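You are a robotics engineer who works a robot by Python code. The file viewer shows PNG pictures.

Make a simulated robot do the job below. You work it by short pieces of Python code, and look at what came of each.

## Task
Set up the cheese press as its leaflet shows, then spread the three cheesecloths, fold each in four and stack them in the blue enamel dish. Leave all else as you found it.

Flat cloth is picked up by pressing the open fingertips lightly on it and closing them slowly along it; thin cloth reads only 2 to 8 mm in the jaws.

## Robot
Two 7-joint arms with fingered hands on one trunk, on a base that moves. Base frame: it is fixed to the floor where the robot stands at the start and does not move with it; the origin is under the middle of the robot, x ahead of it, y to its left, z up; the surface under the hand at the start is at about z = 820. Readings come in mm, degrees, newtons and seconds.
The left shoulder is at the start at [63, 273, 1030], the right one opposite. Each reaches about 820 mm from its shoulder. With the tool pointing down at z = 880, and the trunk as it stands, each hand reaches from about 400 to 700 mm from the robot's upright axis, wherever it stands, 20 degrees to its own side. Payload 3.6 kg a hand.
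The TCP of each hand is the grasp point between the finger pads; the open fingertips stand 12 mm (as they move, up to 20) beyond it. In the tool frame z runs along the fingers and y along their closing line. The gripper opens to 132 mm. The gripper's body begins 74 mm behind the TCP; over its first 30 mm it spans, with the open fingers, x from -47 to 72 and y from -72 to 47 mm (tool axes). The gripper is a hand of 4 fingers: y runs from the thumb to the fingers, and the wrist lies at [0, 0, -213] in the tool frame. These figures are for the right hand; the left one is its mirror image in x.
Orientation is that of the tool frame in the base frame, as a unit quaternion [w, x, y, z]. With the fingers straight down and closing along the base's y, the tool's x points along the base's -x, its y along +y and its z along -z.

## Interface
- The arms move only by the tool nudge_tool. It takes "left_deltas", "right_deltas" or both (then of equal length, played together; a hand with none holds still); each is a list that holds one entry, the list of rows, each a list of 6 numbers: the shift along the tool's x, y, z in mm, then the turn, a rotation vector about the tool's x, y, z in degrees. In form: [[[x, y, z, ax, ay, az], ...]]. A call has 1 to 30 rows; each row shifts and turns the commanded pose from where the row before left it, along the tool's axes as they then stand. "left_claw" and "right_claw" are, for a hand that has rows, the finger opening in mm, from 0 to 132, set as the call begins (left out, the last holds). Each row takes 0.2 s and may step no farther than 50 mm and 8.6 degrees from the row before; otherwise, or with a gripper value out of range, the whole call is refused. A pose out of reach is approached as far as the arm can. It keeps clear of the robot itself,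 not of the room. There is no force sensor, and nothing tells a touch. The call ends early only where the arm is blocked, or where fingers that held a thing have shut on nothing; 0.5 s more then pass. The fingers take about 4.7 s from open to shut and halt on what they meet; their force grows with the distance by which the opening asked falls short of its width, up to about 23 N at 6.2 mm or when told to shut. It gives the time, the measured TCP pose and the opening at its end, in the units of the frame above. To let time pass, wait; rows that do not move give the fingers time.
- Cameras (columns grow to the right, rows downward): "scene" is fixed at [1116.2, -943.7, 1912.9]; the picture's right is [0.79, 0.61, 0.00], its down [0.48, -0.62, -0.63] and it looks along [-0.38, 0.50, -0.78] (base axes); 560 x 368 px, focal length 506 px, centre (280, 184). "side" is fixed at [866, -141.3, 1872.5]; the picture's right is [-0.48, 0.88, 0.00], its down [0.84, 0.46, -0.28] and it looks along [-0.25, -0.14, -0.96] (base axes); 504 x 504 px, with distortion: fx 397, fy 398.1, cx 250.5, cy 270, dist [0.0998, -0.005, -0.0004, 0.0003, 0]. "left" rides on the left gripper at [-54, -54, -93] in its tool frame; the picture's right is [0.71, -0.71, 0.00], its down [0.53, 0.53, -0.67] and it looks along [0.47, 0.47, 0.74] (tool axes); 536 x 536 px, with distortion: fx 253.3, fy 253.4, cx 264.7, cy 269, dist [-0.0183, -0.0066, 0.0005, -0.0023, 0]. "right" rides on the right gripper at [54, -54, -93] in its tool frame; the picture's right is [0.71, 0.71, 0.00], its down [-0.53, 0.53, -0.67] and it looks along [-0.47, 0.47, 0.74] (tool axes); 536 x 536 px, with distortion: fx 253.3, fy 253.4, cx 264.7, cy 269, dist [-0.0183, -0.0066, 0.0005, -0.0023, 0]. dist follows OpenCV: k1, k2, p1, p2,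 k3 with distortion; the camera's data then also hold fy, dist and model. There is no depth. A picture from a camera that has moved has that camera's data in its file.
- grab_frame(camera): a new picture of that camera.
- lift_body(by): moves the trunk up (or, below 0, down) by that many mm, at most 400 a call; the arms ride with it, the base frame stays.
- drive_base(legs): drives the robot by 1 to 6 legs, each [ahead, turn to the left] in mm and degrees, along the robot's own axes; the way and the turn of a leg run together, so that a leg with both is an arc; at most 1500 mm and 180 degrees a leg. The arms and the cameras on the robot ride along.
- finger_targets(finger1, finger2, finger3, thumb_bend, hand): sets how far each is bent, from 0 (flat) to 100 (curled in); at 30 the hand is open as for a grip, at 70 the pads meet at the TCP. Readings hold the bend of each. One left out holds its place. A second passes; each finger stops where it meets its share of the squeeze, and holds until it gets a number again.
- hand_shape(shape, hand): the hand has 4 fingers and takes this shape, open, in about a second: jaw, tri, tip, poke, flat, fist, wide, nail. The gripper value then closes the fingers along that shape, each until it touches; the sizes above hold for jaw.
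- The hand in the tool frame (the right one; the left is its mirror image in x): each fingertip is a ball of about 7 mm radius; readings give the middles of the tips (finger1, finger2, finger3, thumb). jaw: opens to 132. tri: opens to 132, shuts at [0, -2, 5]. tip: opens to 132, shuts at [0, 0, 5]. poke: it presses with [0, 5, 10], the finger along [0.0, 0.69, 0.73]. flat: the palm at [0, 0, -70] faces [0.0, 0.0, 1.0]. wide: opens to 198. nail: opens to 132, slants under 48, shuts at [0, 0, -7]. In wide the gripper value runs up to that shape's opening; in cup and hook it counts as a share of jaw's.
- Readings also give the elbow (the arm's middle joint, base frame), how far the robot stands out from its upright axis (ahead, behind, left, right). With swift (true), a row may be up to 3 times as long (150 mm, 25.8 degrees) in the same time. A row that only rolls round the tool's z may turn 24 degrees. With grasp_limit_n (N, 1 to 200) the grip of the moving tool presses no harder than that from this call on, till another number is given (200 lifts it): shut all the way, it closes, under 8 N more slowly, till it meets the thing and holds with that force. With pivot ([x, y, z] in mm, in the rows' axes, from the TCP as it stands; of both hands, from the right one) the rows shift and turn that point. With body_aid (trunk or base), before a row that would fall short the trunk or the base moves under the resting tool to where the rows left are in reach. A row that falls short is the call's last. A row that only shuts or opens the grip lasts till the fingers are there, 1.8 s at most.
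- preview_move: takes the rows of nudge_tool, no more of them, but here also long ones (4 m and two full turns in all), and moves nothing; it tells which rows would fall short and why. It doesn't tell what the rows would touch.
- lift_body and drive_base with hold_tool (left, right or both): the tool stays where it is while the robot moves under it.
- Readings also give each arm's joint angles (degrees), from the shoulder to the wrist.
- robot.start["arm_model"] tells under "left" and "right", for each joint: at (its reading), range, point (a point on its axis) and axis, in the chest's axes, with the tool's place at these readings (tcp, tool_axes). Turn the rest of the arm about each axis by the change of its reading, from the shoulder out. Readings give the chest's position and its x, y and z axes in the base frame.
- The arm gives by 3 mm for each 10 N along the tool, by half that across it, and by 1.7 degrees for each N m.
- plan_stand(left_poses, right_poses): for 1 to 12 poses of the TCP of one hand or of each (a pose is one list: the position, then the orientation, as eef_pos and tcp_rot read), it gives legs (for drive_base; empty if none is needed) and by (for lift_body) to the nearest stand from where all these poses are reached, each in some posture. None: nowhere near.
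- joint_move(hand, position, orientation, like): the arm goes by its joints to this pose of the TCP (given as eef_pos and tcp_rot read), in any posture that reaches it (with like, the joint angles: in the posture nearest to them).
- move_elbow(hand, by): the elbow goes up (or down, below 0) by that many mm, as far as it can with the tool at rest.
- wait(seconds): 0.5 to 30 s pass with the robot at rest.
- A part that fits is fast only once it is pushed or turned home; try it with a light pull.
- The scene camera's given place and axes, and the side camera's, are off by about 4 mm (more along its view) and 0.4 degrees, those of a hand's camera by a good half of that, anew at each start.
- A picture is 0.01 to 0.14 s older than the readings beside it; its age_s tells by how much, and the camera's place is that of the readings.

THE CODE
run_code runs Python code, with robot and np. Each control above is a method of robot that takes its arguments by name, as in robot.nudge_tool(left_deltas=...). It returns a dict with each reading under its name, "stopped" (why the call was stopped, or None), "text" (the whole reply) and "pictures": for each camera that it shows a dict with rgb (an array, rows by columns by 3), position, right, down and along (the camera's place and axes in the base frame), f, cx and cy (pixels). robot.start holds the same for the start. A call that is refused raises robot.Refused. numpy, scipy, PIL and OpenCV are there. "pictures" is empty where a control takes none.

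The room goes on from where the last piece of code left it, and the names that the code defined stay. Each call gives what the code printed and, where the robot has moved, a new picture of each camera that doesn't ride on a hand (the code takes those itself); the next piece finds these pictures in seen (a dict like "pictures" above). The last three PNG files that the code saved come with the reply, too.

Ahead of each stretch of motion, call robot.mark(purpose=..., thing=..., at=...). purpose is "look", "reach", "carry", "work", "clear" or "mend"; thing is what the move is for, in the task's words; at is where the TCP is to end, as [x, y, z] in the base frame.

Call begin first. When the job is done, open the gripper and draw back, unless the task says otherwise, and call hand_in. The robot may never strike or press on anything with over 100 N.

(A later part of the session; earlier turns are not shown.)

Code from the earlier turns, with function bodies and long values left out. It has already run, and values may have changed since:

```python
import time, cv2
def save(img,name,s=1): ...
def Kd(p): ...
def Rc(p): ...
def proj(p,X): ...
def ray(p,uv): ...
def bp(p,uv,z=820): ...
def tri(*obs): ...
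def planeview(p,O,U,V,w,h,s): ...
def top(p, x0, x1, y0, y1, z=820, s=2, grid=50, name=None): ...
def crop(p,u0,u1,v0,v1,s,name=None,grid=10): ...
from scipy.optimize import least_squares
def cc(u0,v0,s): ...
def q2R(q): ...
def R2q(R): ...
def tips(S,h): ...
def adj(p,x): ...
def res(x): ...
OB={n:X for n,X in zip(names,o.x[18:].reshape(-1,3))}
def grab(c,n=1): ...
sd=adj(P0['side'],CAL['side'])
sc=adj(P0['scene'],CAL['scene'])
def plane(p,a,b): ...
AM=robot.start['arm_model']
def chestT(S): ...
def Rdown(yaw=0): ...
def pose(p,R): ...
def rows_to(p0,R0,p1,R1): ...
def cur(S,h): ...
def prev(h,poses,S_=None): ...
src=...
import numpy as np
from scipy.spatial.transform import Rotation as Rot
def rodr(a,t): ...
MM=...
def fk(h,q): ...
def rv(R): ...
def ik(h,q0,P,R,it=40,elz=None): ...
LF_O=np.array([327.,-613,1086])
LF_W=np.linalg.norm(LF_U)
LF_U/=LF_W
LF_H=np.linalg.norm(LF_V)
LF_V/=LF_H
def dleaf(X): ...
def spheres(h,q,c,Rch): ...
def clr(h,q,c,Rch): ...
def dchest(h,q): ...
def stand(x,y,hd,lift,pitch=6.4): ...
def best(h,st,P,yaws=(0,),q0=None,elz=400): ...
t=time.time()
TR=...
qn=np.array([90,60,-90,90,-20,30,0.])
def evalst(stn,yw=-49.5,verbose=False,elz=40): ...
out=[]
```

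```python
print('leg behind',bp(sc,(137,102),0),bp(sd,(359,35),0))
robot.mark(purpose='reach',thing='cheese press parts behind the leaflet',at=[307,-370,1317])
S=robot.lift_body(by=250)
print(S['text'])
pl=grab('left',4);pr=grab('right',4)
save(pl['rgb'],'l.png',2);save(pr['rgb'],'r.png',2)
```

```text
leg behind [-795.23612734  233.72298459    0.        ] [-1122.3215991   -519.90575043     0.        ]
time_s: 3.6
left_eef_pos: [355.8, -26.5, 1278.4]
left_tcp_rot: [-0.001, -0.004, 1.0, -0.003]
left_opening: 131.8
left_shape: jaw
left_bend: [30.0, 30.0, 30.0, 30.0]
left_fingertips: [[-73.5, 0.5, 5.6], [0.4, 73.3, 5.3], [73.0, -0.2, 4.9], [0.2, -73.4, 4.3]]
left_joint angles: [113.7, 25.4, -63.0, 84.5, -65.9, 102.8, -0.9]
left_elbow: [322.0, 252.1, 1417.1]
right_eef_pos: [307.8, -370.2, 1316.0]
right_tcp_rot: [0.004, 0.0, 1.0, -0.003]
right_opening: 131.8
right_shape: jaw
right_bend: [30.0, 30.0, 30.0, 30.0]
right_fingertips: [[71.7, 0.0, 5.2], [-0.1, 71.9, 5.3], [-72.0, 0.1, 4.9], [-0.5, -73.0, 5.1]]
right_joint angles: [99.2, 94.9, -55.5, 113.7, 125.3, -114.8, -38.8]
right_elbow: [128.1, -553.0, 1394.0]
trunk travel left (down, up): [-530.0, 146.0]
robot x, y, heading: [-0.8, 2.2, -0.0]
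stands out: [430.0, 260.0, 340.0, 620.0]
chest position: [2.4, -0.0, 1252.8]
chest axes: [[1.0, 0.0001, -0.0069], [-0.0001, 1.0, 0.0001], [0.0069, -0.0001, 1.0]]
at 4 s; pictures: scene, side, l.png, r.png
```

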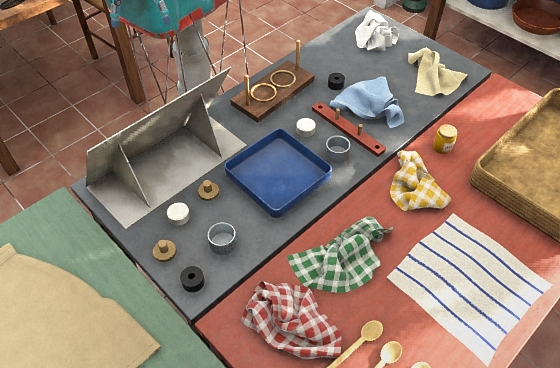

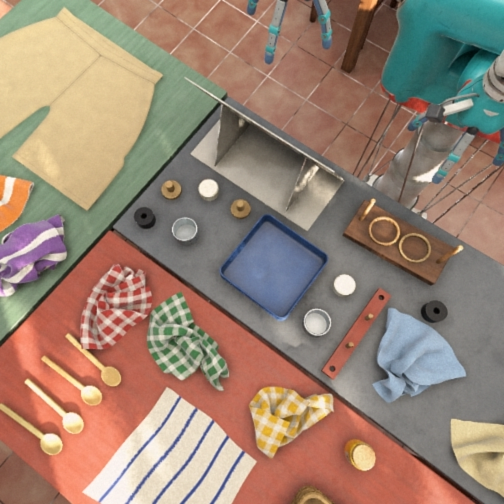

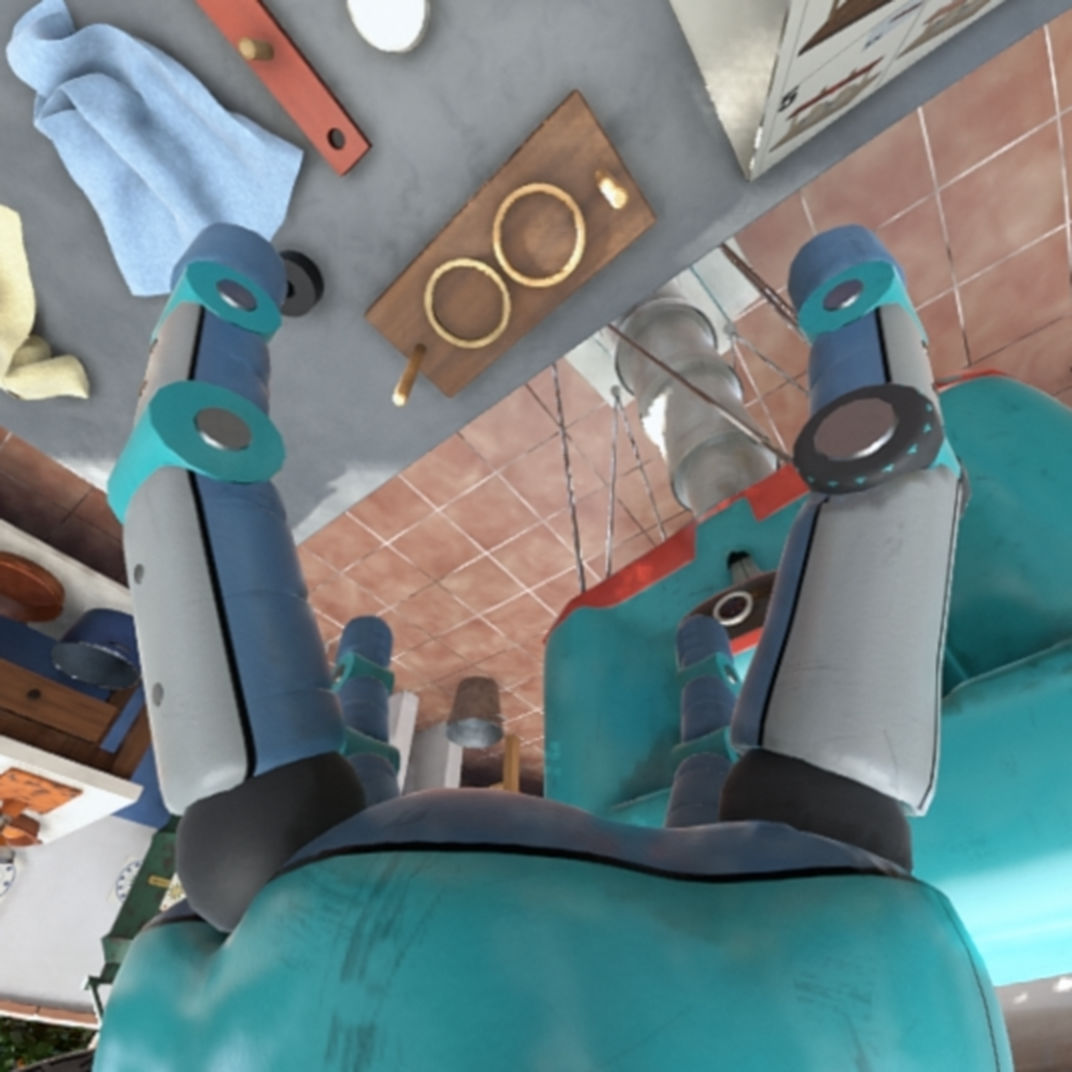

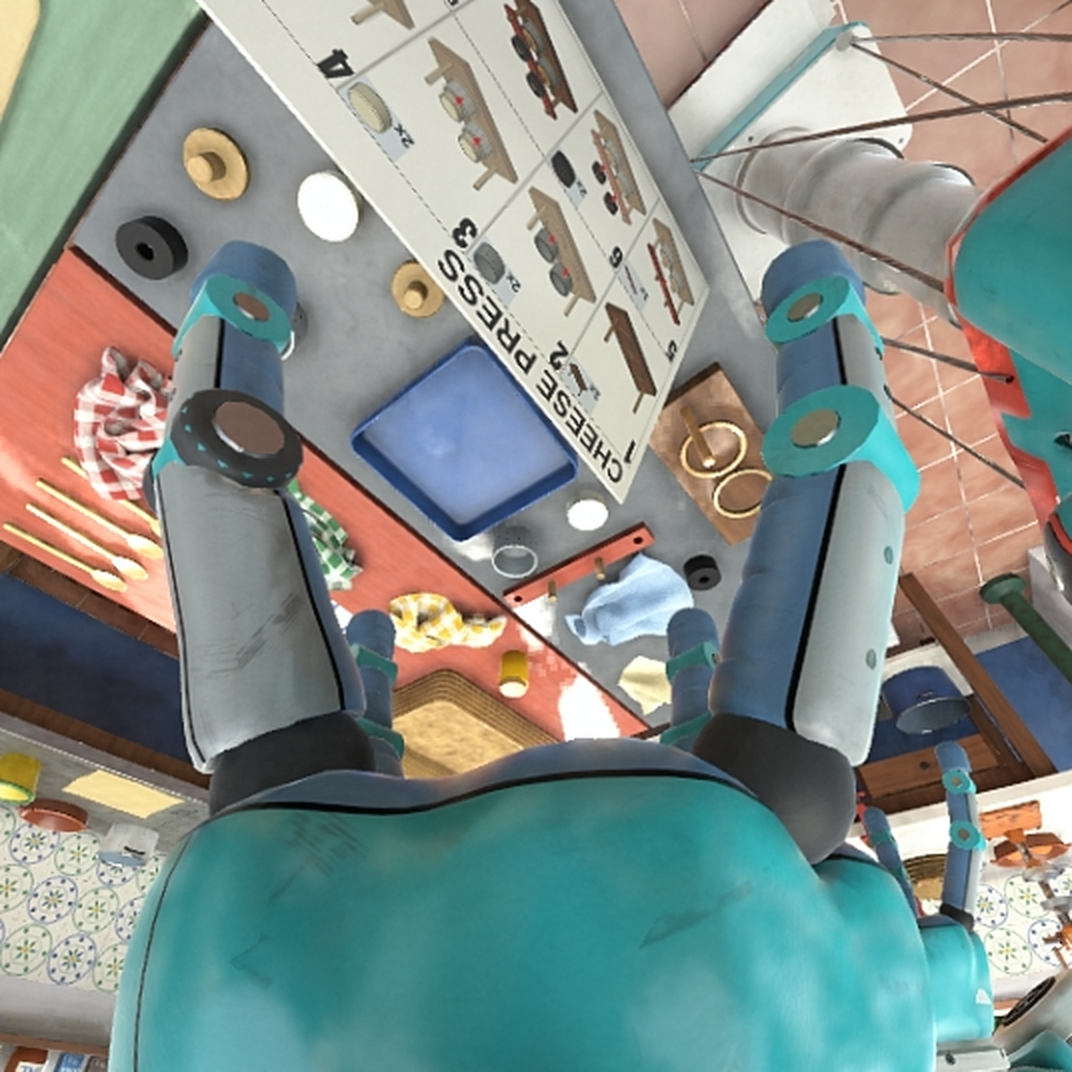

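```python
sd1=grab('side',8);sc1=grab('scene',8)
crop(sd1,340,504,50,230,7,'a.png')
crop(sc1,100,280,0,130,7,'b.png')
top(pr,150,750,-720,300,z=820,s=1.4,name='c.png');
```

```text
at 4 s; pictures: a.png, b.png, c.png
```

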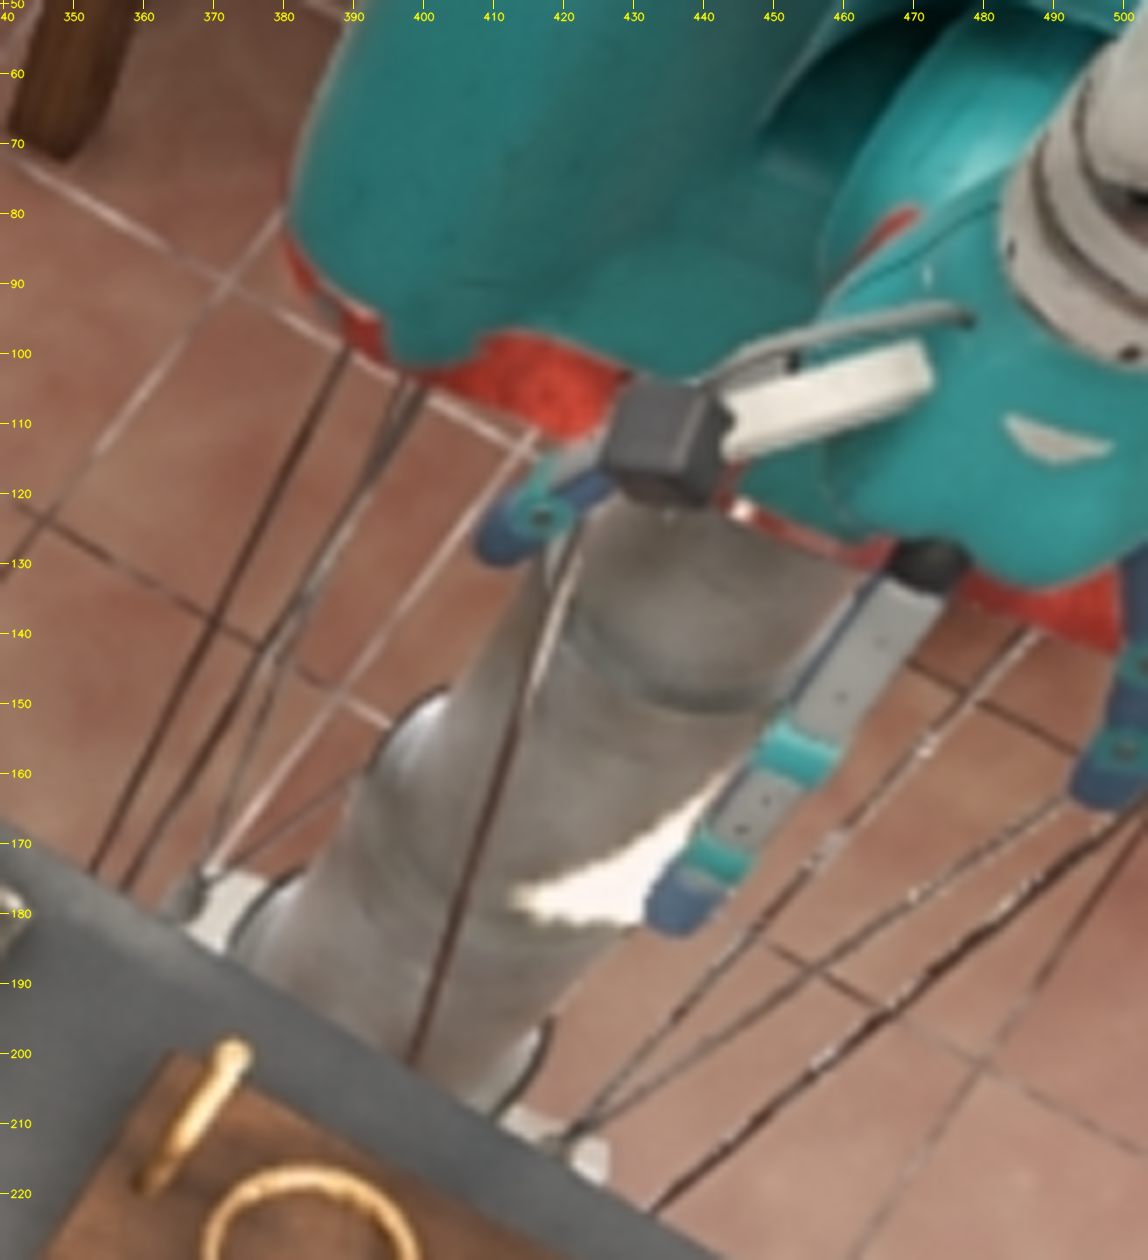

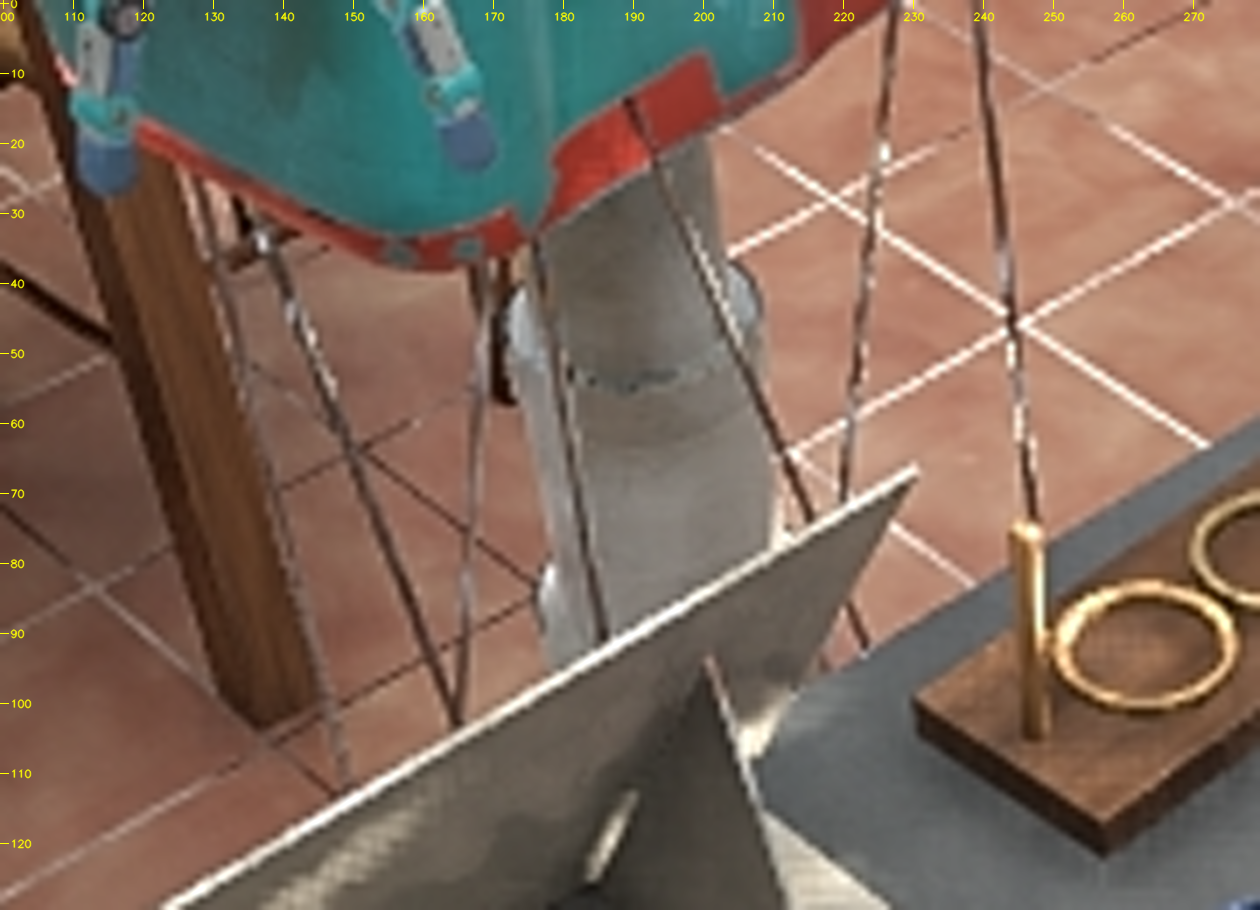

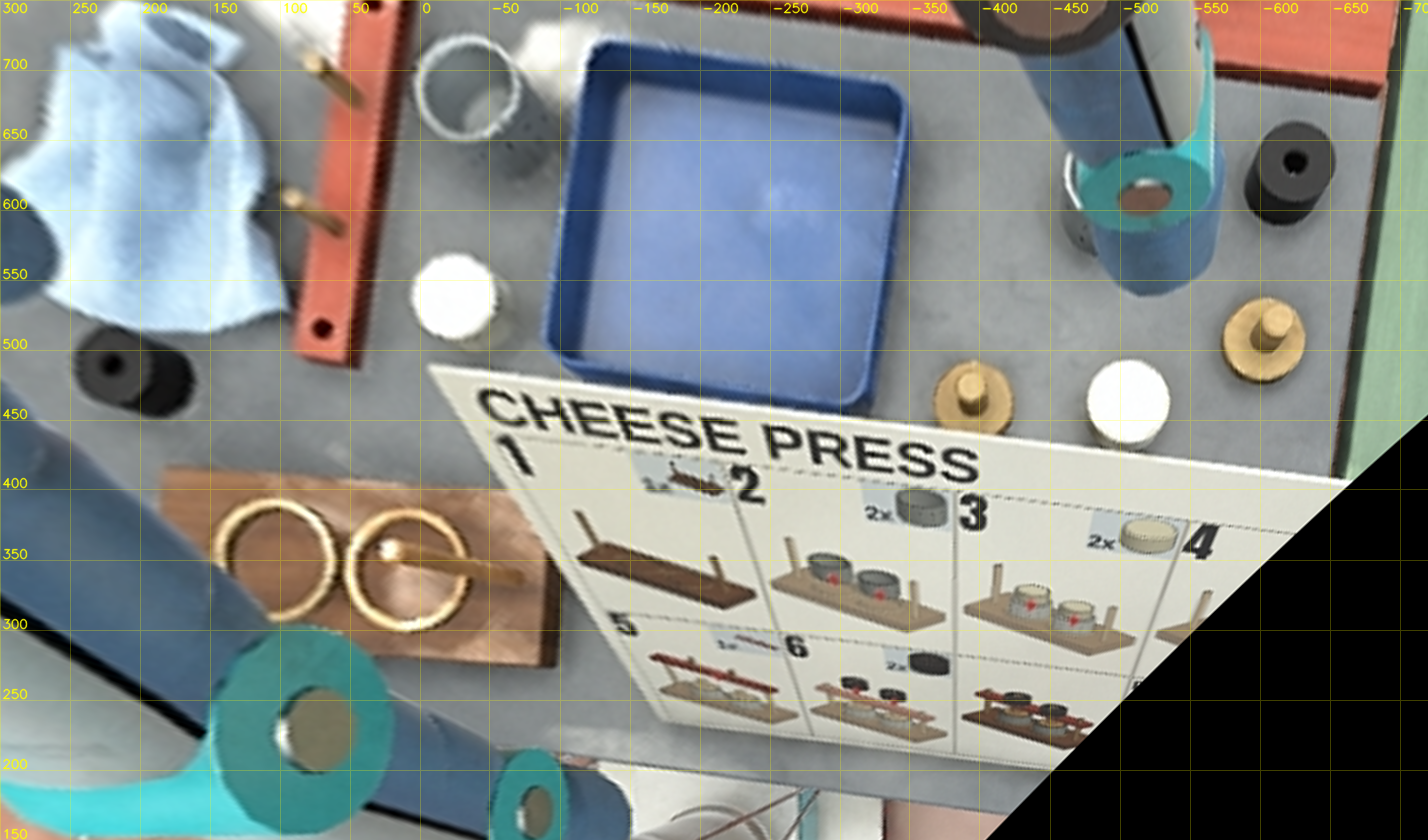

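```python
def line2(pa,pb,zs=(980,820,500)):
    return [np.round(np.linalg.solve([pa[0],pb[0],[0,0,1]],[pa[1],pb[1],z])) for z in zs]
print(line2(plane(sc1,(189.5,13.5),(215,73)),plane(sd1,(421,125),(398,201))))
print(line2(plane(sc1,(176,34),(186,90)),plane(sd1,(389,99),(353,174))))
print(line2(plane(sc1,(176,34),(186,90)),plane(sd1,(400,104),(357,176))))
print(line2(plane(sc1,(239,0),(247,73)),plane(sd1,(503,164),(433,222))))
print(bp(sd1,[(340,166),(440,228)],820))
def stand(x,y,hd,lift,pitch=0.4):
    Rz=Rot.from_euler('z',hd,degrees=True).as_matrix();Ry=Rot.from_euler('y',pitch,degrees=True).as_matrix()
    return np.array([x,y,787+lift])+Rz@Ry@np.array([0,0,216.]),Rz@Ry
for stn in[(0,0,30,250),(20,-50,36,250),(15,-70,36,250),(5,-80,33,250),(20,-70,30,250)]:
    print(stn,evalst(stn))
```

```text
[array([127., -61., 980.]), array([140., -24., 820.]), array([164.,  48., 500.])]
[array([ 144., -164.,  980.]), array([ 143., -164.,  820.]), array([ 140., -162.,  500.])]
[array([ 113., -139.,  980.]), array([ 120., -145.,  820.]), array([ 134., -157.,  500.])]
[array([101., 151., 980.]), array([121., 141., 820.]), array([161., 119., 500.])]
[[ 189.29494848 -205.98918061  820.        ]
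 [ 237.49378076  120.34029445  820.        ]]
(0, 0, 30, 250) (-898.0, {'mB': (0.0, 128, 205, 65), 'wB': (87.1, -12, 201, 15), 'cB': (0.0, 22, 220, 94), 'fA': (0.0, 26, 221, 111), 'fB': (0.0, 81, 216, 66), 'rR': (0.0, 92, 59, 128), 'rL': (0.0, 147, 85, 112), 'mA': (0.0, 133, 115, 64), 'bar': (0.0, 123, 84, 55), 'wA': (0.0, 167, 32, 59)})
(20, -50, 36, 250) (-2777.0, {'mB': (279.7, 175, 210, 108), 'wB': (1.2, 100, 214, 46), 'cB': (0.0, 49, 216, 109), 'fA': (0.0, 35, 218, 120), 'fB': (0.0, 95, 217, 84), 'rR': (0.0, 103, 57, 127), 'rL': (0.0, 144, 78, 110), 'mA': (0.0, 139, 126, 74), 'bar': (0.0, 126, 88, 63), 'wA': (0.0, 149, 32, 58)})
(15, -70, 36, 250) (-1364.0, {'mB': (138.7, 159, 210, 101), 'wB': (70.6, 117, 215, 83), 'cB': (0.0, 49, 216, 111), 'fA': (0.0, 38, 220, 122), 'fB': (0.0, 93, 218, 88), 'rR': (0.0, 99, 72, 124), 'rL': (0.0, 142, 73, 106), 'mA': (0.0, 138, 118, 70), 'bar': (0.0, 117, 82, 56), 'wA': (0.0, 134, 28, 49)})
(5, -80, 33, 250) (6.0, {'mB': (0.0, 135, 214, 82), 'wB': (0.0, 108, 209, 50), 'cB': (0.0, 29, 219, 107), 'fA': (0.0, 39, 221, 121), 'fB': (0.0, 70, 219, 85), 'rR': (0.0, 91, 91, 118), 'rL': (0.0, 143, 64, 99), 'mA': (0.0, 127, 101, 59), 'bar': (0.0, 91, 68, 41), 'wA': (0.0, 112, 15, 28)})
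(20, -70, 30, 250) (11.0, {'mB': (0.0, 135, 212, 83), 'wB': (0.0, 104, 211, 51), 'cB': (0.0, 29, 220, 108), 'fA': (0.0, 39, 220, 122), 'fB': (0.0, 68, 220, 86), 'rR': (0.0, 92, 77, 119), 'rL': (0.0, 143, 56, 100), 'mA': (0.0, 129, 95, 61), 'bar': (0.0, 96, 62, 43), 'wA': (0.0, 115, 11, 31)})
at 4 s; pictures: none, as the robot has not moved
```

```python
rng=np.random.default_rng(0)
SEEDS=[qn,np.array([20,90,-60,90,20,20,0.]),np.array([60,80,-120,70,0,30,60.]),np.array([60,60,-90,70,100,-40,0.])]
def evalst(stn,yw=-49.5,elz=30):
    st=stand(*stn);r={}
    for k,P in TR.items():
        c=[best('right',st,P,(yw if k not in('cB','fA','fB') else yw+49.5,),q0=s,elz=elz)[0] for s in SEEDS]
        c.sort(key=lambda a:(round(a[0]),-a[1]));e,cl,dc,q=c[0]
        r[k]=(float(e),cl,dc,round(q[3]))
    return r
for stn in[(-10,-80,36,250),(-10,-80,42,250),(-10,-80,48,250),(-8,-60,40,250),(-12,-100,42,250),(-10,-80,42,220)]:
    print(stn,evalst(stn))
```

```text
(-10, -80, 36, 250) {'mB': (0.0, 125, 219, 80), 'wB': (0.0, 95, 213, 45), 'cB': (0.0, 24, 217, 105), 'fA': (0.0, 34, 221, 119), 'fB': (0.0, 64, 218, 82), 'rR': (0.0, 86, 99, 120), 'rL': (0.0, 136, 79, 101), 'mA': (0.0, 127, 111, 59), 'bar': (0.0, 96, 77, 43), 'wA': (0.0, 123, 26, 35)}
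(-10, -80, 42, 250) {'mB': (0.0, 125, 222, 82), 'wB': (0.0, 100, 220, 47), 'cB': (0.0, 51, 215, 108), 'fA': (0.0, 40, 216, 123), 'fB': (0.0, 96, 218, 85), 'rR': (0.0, 94, 86, 125), 'rL': (0.0, 136, 95, 108), 'mA': (0.0, 134, 138, 70), 'bar': (0.0, 119, 99, 58), 'wA': (0.0, 142, 45, 52)}
(-10, -80, 48, 250) {'mB': (0.0, 125, 218, 81), 'wB': (0.0, 99, 222, 47), 'cB': (0.0, 52, 215, 107), 'fA': (0.0, 40, 212, 122), 'fB': (0.0, 106, 219, 82), 'rR': (0.0, 103, 72, 131), 'rL': (0.0, 137, 111, 114), 'mA': (0.0, 132, 166, 79), 'bar': (0.0, 133, 119, 68), 'wA': (0.0, 152, 61, 65)}
(-8, -60, 40, 250) {'mB': (0.0, 124, 222, 79), 'wB': (0.0, 86, 216, 39), 'cB': (0.0, 49, 216, 106), 'fA': (0.0, 40, 216, 120), 'fB': (0.0, 97, 218, 80), 'rR': (0.0, 94, 76, 127), 'rL': (0.0, 137, 96, 110), 'mA': (0.0, 134, 138, 70), 'bar': (0.0, 122, 98, 59), 'wA': (0.0, 150, 44, 56)}
(-12, -100, 42, 250) {'mB': (0.0, 127, 222, 84), 'wB': (0.0, 109, 219, 53), 'cB': (0.0, 51, 215, 111), 'fA': (0.0, 37, 218, 121), 'fB': (0.0, 97, 217, 89), 'rR': (0.0, 91, 101, 122), 'rL': (0.0, 135, 89, 103), 'mA': (0.0, 134, 127, 66), 'bar': (0.0, 110, 93, 51), 'wA': (0.0, 126, 39, 42)}
(-10, -80, 42, 220) {'mB': (0.0, 96, 220, 83), 'wB': (0.0, 89, 220, 53), 'cB': (0.0, 42, 207, 111), 'fA': (0.0, 40, 209, 124), 'fB': (0.0, 92, 212, 87), 'rR': (0.0, 80, 86, 129), 'rL': (0.0, 104, 104, 111), 'mA': (0.0, 105, 154, 74), 'bar': (0.0, 105, 103, 63), 'wA': (0.0, 132, 45, 58)}
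at 4 s; pictures: none, as the robot has not moved
```

```python
from scipy.spatial.transform import Slerp
def dense(p0,R0,wps,rad=40):
    # wps: list of (pos,R or None[,corner radius]); returns dense positions and rotations
    P=[np.array(p0,float)]+[np.array(w[0],float) for w in wps]
    Rs=[R0]
    for w in wps: Rs.append(Rs[-1] if w[1] is None else w[1])
    rr=[0]+[w[2] if len(w)>2 else rad for w in wps]
    n=len(P);pts=[];par=[]
    L=[np.linalg.norm(P[i+1]-P[i]) for i in range(n-1)]
    fa=[0]*(n);fb=[0]*(n)
    for i in range(1,n-1):
        fa[i]=min(rr[i]/max(L[i-1],1e-6),.5);fb[i]=min(rr[i]/max(L[i],1e-6),.5)
    for i in range(n-1):
        for t in np.linspace(fb[i],1-fa[i+1],40):
            pts.append(P[i]+t*(P[i+1]-P[i]));par.append(i+t)
        if i<n-2 and (fa[i+1]>0 or fb[i+1]>0):
            a=P[i+1]+fa[i+1]*(P[i]-P[i+1]);b=P[i+1]+fb[i+1]*(P[i+2]-P[i+1])
            for t in np.linspace(0,1,22)[1:-1]:
                pts.append((1-t)**2*a+2*t*(1-t)*P[i+1]+t*t*b);par.append(i+1-fa[i+1]*(1-t)**2+fb[i+1]*t*t)
    sl=Slerp(np.arange(n),Rot.from_matrix(np.array(Rs)))
    return np.array(pts),np.clip(np.array(par),0,n-1),sl
def sample(p0,R0,wps,v=42,w=7.5,rad=40,n=None,ease=(2,3),ret_n=False):
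    pts,par,sl=dense(p0,R0,wps,rad);rs=sl(par)
    dp=np.linalg.norm(np.diff(pts,axis=0),axis=1);dr=np.degrees((rs[:-1].inv()*rs[1:]).magnitude())
    s=np.r_[0,np.cumsum(np.maximum(np.maximum(dp/v,dr/w),1e-9))]
    def prof(N):
        k=np.arange(N)+1.
        return np.minimum(1,np.minimum(k/(ease[0]+.6),k[::-1]/(ease[1]+.6)))
    if n is None:
        n=1
        while prof(n).sum()<s[-1]: n+=1
    if ret_n: return n
    u=np.cumsum(prof(n));u=u/u[-1]*s[-1]
    Ps=np.stack([np.interp(u,s,pts[:,i]) for i in range(3)],1);Rs=sl(np.interp(u,s,par)).as_matrix()
    return list(zip(Ps,Rs))
def torows(p,R,poses):
    rows=[]
    for p1,R1 in poses:
        rows.append([round(float(x),3) for x in rows_to(p,R,p1,R1)]);p,R=p1,R1
    return rows
def yawof(R): return np.degrees(np.arctan2(-R[1,0],-R[0,0]))
def tiltof(R): return np.degrees(np.arctan2(R[0,2],-R[2,2])),np.degrees(np.arctan2(R[1,2],-R[2,2]))
def status(hs=('left','right')):
    c,Rch=chestT(S)
    for h in hs:
        p,R=cur(S,h)
        print(h,np.round(p,1),'yaw %.1f'%yawof(R),'tilt',np.round(tiltof(R),1),'open',S[h+'_opening'],'q',np.round(S[h+'_joint angles']).astype(int),'elb',np.round(S[h+'_elbow']).astype(int),'leafclr %.0f'%clr(h,S[h+'_joint angles'],c,Rch))
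    print('t',S['time_s'],'base',S['robot x, y, heading'],'chest',S['chest position'],'stopped',S['stopped'])
def plan(left=None,right=None,start=None,**kw):
    W={h:w for h,w in(('left',left),('right',right)) if w is not None}
    st={h:(start[h] if start and h in start else cur(S,h)) for h in W}
    n=kw.pop('n',None) or max(sample(*st[h],W[h],ret_n=True,**kw) for h in W)
    return {h:torows(*st[h],sample(*st[h],W[h],n=n,**kw)) for h in W}
def check(rows):
    n=len(next(iter(rows.values())))
    if n>30:
        out={}
        for h,r in rows.items():
            p,R=np.zeros(3),np.eye(3);ps=[]
            for x in r:
                p=p+R@np.array(x[:3]);R=R@Rot.from_rotvec(np.radians(x[3:])).as_matrix();ps.append((p,R))
            idx=np.unique(np.linspace(0,n-1,30).round().astype(int));out[h]=torows(np.zeros(3),np.eye(3),[ps[i] for i in idx])
        rows=out
    r=robot.preview_move(**{h+'_deltas':[x] for h,x in rows.items()})
    t='\n'.join(l for l in r['text'].split('\n') if 'fingertips' not in l)
    return 'every row is in reach' in t,t
def run(rows,lclaw=None,rclaw=None,**kw):
    global S
    n=len(next(iter(rows.values())));k=int(np.ceil(n/30));b=np.linspace(0,n,k+1).round().astype(int)
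    for i in range(k):
        a={h+'_deltas':[x[b[i]:b[i+1]]] for h,x in rows.items()}
        if i==0:
            if lclaw is not None:a['left_claw']=float(lclaw)
            if rclaw is not None:a['right_claw']=float(rclaw)
        S=robot.nudge_tool(**a,**kw)
        if S['stopped']: print('STOPPED',S['stopped']);return False
    return True
def go(left=None,right=None,lclaw=None,rclaw=None,extra=None,chk=True,hold=0,**kw):
    rows=plan(left,right,**kw)
    for h in rows: rows[h]+= [[0.]*6]*hold
    if chk:
        ok,t=check(rows)
        if not ok: print('NOT MOVED:',t);raise RuntimeError('preview failed')
    ok=run(rows,lclaw,rclaw,**(extra or {}));status(list(rows))
    if not ok: raise RuntimeError('stopped')
def mark(purpose,thing,at): robot.mark(purpose=purpose,thing=thing,at=[float(round(v,1)) for v in at])
for tgt,yw in[((150,-500,1200),-50),((170,-520,1180),-50),((200,-520,1200),-60)]:
    rows=plan(right=[(tgt,Rdown(yw))]);print(len(rows['right']),check(rows))
```

```text
9 (True, 'every row is in reach')
9 (True, 'every row is in reach')
11 (True, 'every row is in reach')
at 4 s; pictures: scene, side
```

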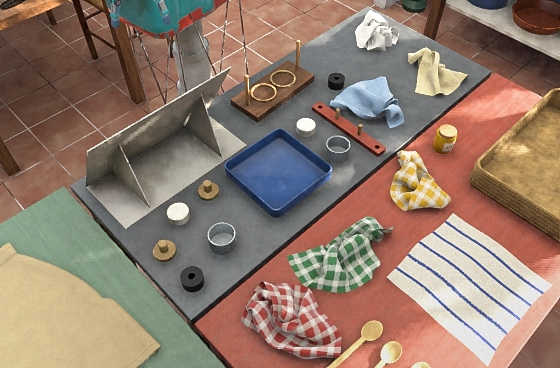

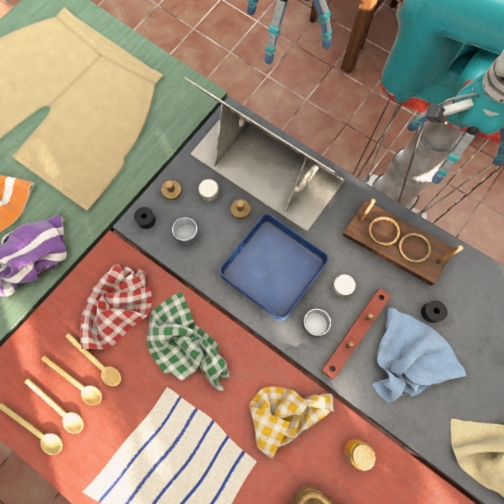

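```python
mark('look','leaflet',(165,-515,1175))
go(right=[((165,-515,1175),Rdown(-55))])
pr=grab('right',8)
save(pr['rgb'],'r.png',2)
O=LF_O+LF_U*(LF_W+10)-10*LF_V
im=planeview(pr,O,-LF_U,LF_V,LF_W+20,LF_H+20,3.2);save(im,'a.png')
```

```text
right [ 163.2 -514.4 1177.7] yaw -55.1 tilt [0. 0.] open 131.8 q [ 84 145 -77 133 116 -91 -28] elb [-126 -521 1373] leafclr 211
t 6.7 base [-0.8, 2.2, -0.0] chest [1.9, -0.0, 1252.3] stopped None
at 7 s; pictures: scene, side, r.png, a.png
```

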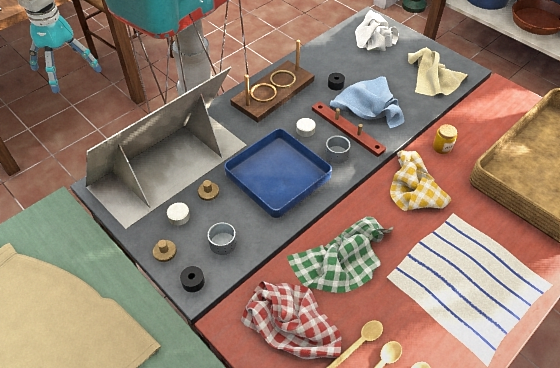

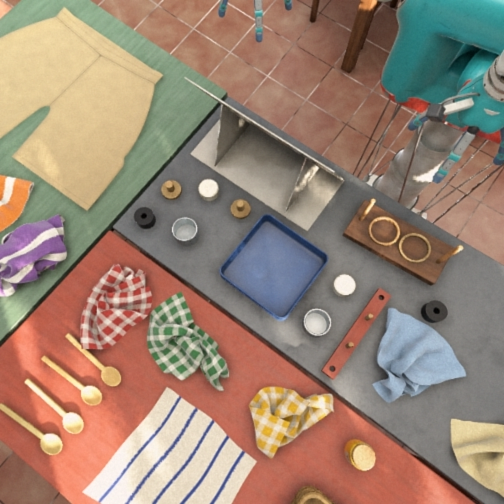

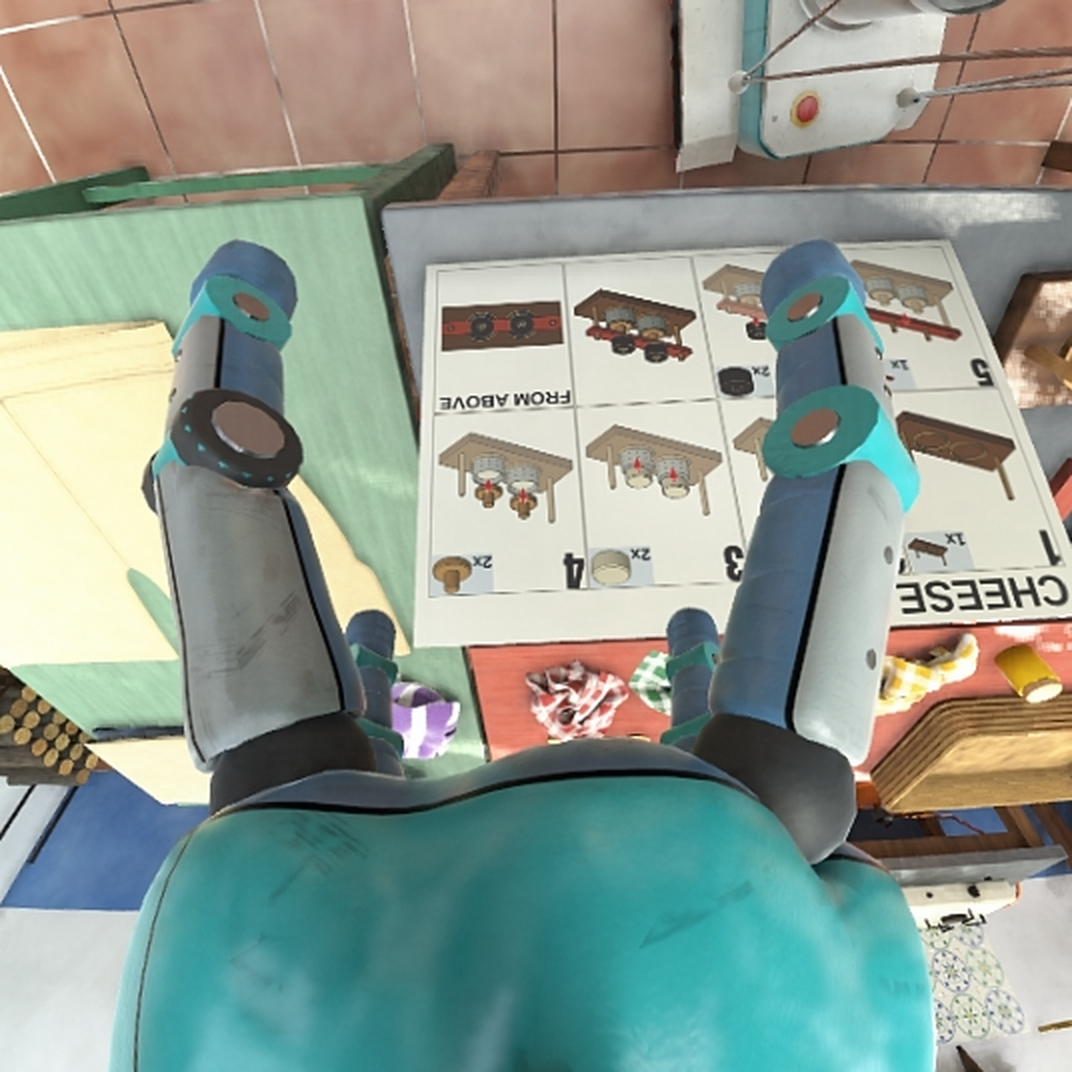

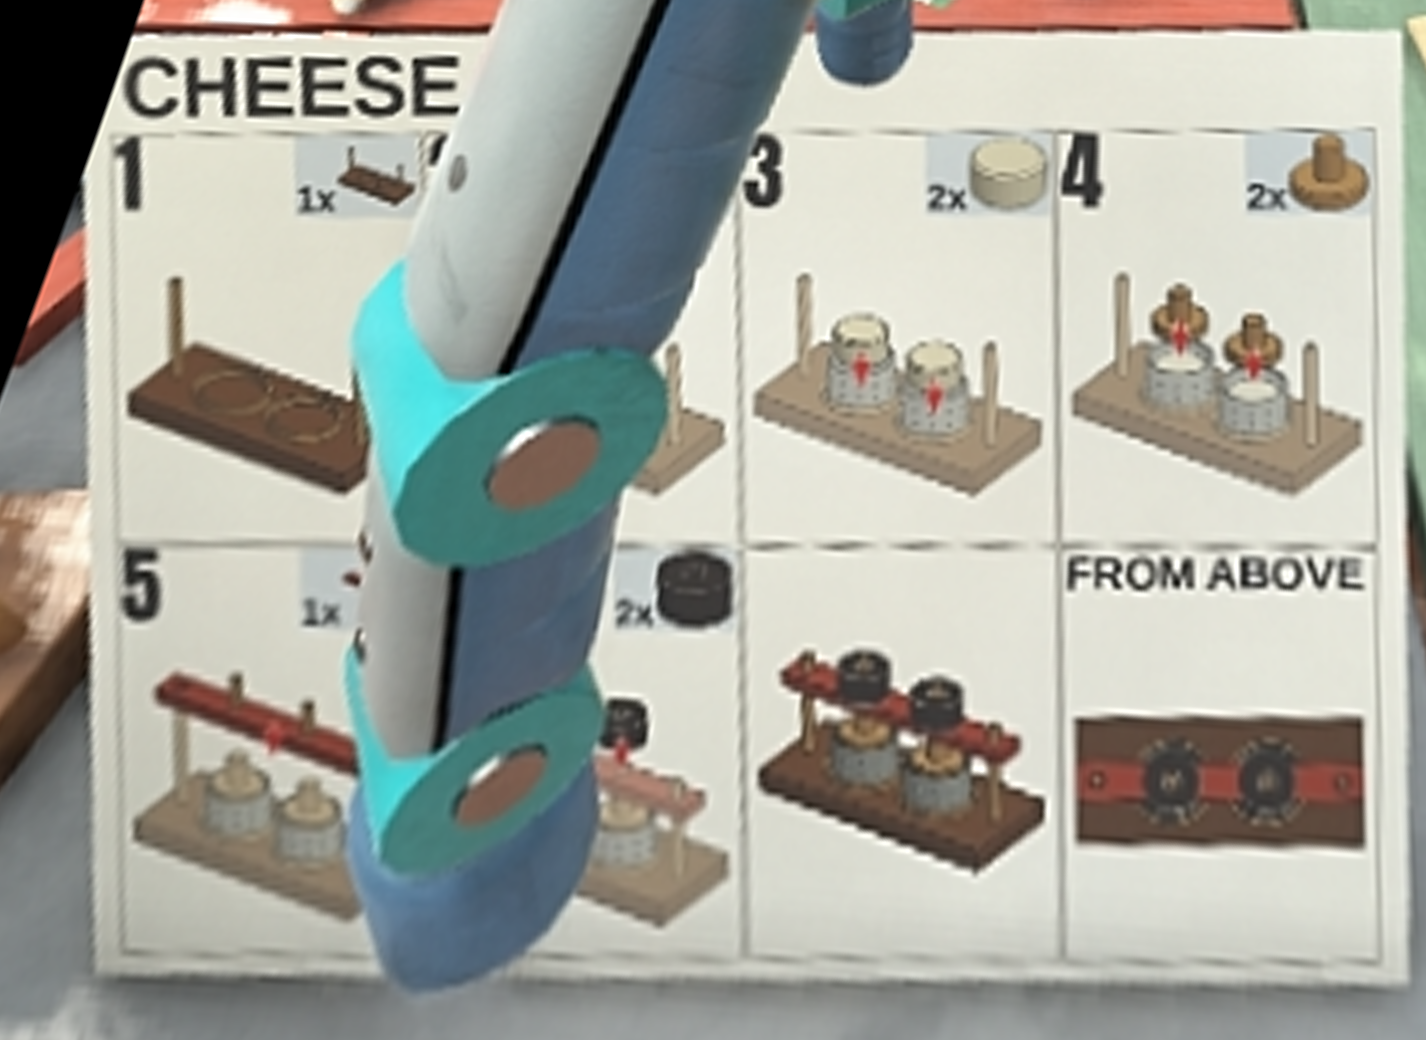

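```python
mark('reach','mould',(467,-338,1178))
S=robot.drive_base(legs=[[0,83],[-92,0],[0,-38]])
status();print(S['stands out'])
pr=grab('right',4);save(pr['rgb'],'r.png',2)
```

```text
left [ 266.5  130.8 1279.4] yaw 46.6 tilt [ 0.1 -0.3] open 131.8 q [114  25 -63  84 -66 103  -1] elb [  43  300 1417] leafclr 400
right [ 485.3 -345.  1178. ] yaw -8.9 tilt [0. 0.] open 132.0 q [ 84 145 -77 133 116 -91 -28] elb [ 290 -558 1374] leafclr 172
t 13.7 base [0.5, -106.1, 46.1] chest [2.3, -105.2, 1252.6] stopped None
[430.0, 260.0, 340.0, 590.0]
at 14 s; pictures: scene, side, r.png
```

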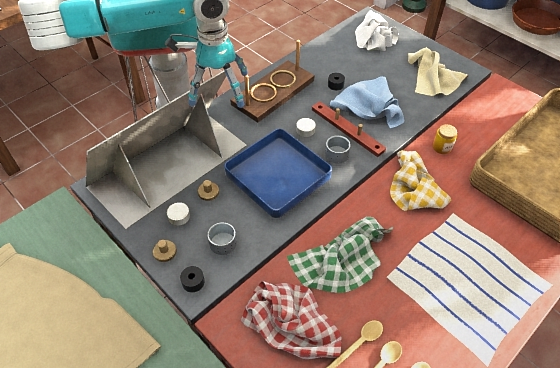

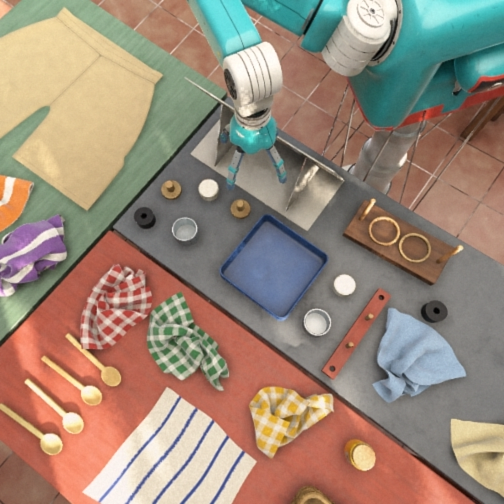

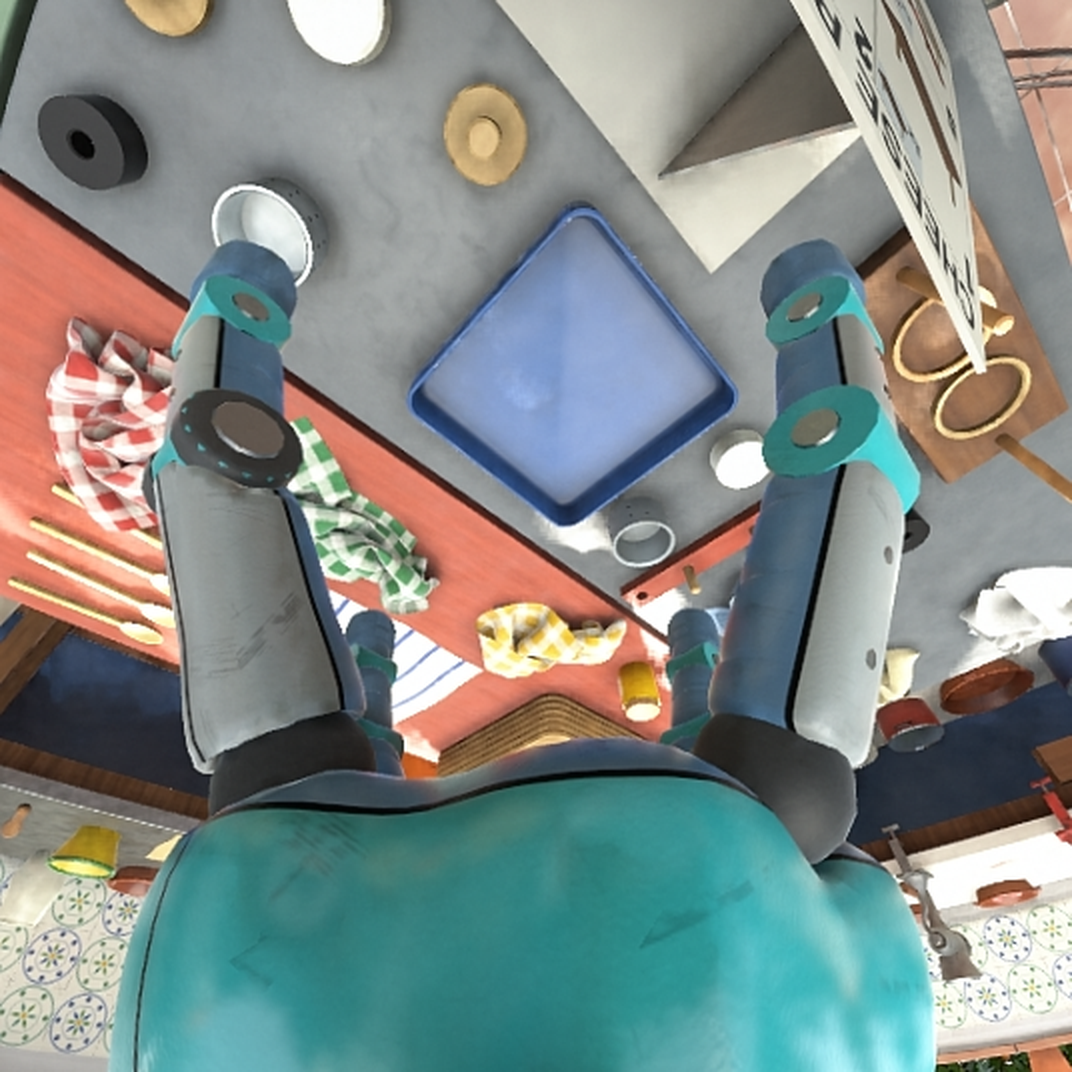

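```python
from scipy.ndimage import map_coordinates, gaussian_filter1d
def fitc(p,c,r,d=4,sign=0,arcs=None,N=120,fixr=None,thr=0,chan=None):
    # horizontal circle at height c[2]; sign +1: brighter outside, -1: darker outside
    img=p['rgb'].astype(float)
    if chan is not None: img=(img@np.array(chan,float))[...,None]
    c=np.array(c,float)
    for it,dd in enumerate((d,max(d*.5,1.2))):
        th=np.linspace(0,2*np.pi,N,endpoint=False)
        if arcs is not None:
            deg=np.degrees(th);th=th[np.any([((deg-a)%360)<=((b-a)%360) for a,b in arcs],0)]
        rs=r+np.linspace(-dd,dd,61)
        X=c+np.stack([np.cos(th)[:,None]*rs,np.sin(th)[:,None]*rs,0*th[:,None]*rs],-1)
        uv=proj(p,X)
        I=np.stack([map_coordinates(img[...,k],[uv[...,1],uv[...,0]],order=3,mode='nearest') for k in range(img.shape[2])],-1)
        G=gaussian_filter1d(I,2,axis=1,order=1,mode='nearest')/(rs[1]-rs[0])
        g=np.linalg.norm(G,axis=2) if sign==0 else sign*G.mean(2)
        k=g.argmax(1);gm=g.max(1);ok=(k>1)&(k<59)&(gm>thr)&(uv[:,30].min(1)>2)&(uv[:,30].max(1)<img.shape[0]-3)
        E=X[np.arange(len(th)),k][ok]
        f=lambda x:np.linalg.norm(E[:,:2]-x[:2],axis=1)-(x[2] if fixr is None else fixr)
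        o_=least_squares(f,[c[0],c[1],r],loss='cauchy',f_scale=.3)
        c[:2]=o_.x[:2];r=o_.x[2] if fixr is None else fixr
    e=np.abs(o_.fun)
    return dict(c=c,r=r,E=E,inl=int((e<.6).sum()),n=len(th),p=p)
def view(p,c,half,fits=(),circ=(),s=None,name=None,pts=()):
    s=s or 350/half
    im=planeview(p,[c[0]+half,c[1]+half,c[2]],[0,-1,0],[-1,0,0],2*half,2*half,s).copy()
    def to(X):
        X=np.atleast_2d(X);t=(c[2]-p['position'][2])/(X[:,2]-p['position'][2]);Y=p['position']+(X-p['position'])*t[:,None]
        return np.stack([(c[1]+half-Y[:,1])*s-.5,(c[0]+half-Y[:,0])*s-.5],1)
    th=np.linspace(0,2*np.pi,72,endpoint=False)
    def ring(cc_,r,col):
        for u in to(np.array(cc_)+r*np.stack([np.cos(th),np.sin(th),0*th],1)): cv2.circle(im,(int(round(u[0])),int(round(u[1]))),1,col,-1)
        u=to(np.array(cc_,float))[0];cv2.drawMarker(im,(int(round(u[0])),int(round(u[1]))),col,0,10,1)
    for f in fits: ring(f['c'],f['r'],(255,0,0))
    for cc_,r in circ: ring(cc_,r,(0,255,0))
    for X in pts:
        u=to(np.array(X,float))[0];cv2.drawMarker(im,(int(round(u[0])),int(round(u[1]))),(255,0,255),0,14,1)
    g=10 if half<=70 else 20 if half<=140 else 50
    for x in range(int(np.ceil((c[0]-half)/g)*g),int(c[0]+half),g):
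        v=int((c[0]+half-x)*s);cv2.line(im,(0,v),(8,v),(255,255,0),1);cv2.putText(im,str(x),(10,v+4),0,.38,(255,255,0),1,cv2.LINE_AA)
    for y in range(int(np.ceil((c[1]-half)/g)*g),int(c[1]+half),g):
        u=int((c[1]+half-y)*s);cv2.line(im,(u,0),(u,8),(255,255,0),1);cv2.putText(im,str(y),(u-14,20),0,.38,(255,255,0),1,cv2.LINE_AA)
    if name: save(im,name)
    return im
def pf(f,n=''): print(n,np.round(f['c'],1),'r %.2f'%f['r'],'inl %d/%d'%(f['inl'],f['n']))
def tric(*fs):
    X,_=tri(*[(f['p'],proj(f['p'],f['c'])) for f in fs])
    return X,[round(f['r']*(X[2]-f['p']['position'][2])/(f['c'][2]-f['p']['position'][2]),2) for f in fs]
ims=[view(pr,OB[k],50,circ=[(OB[k],r)]) for k,r in(('mouldB',35),('weightB',27),('folA',9),('mouldA',35))]
save(np.vstack([np.hstack(ims[:2]),np.hstack(ims[2:])]),'a.png')
YW=-49.5
mB=OB['mouldB']
rows=plan(right=[((mB[0],mB[1],960),Rdown(YW))],left=[((130,360,1230),Rdown(60))]);print(len(rows['right']),check(rows))
rows=plan(right=[((mB[0],mB[1],960),Rdown(YW)),((mB[0],mB[1],850),None),((mB[0],mB[1],950),None),((500,-60,1020),None),((335,-17,1020),None),((335,-17,878),None)]);print(len(rows['right']),check(rows))
```

```text
9 (True, 'every row is in reach')
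31 (True, 'every row is in reach')
at 14 s; pictures: scene, side, a.png
```

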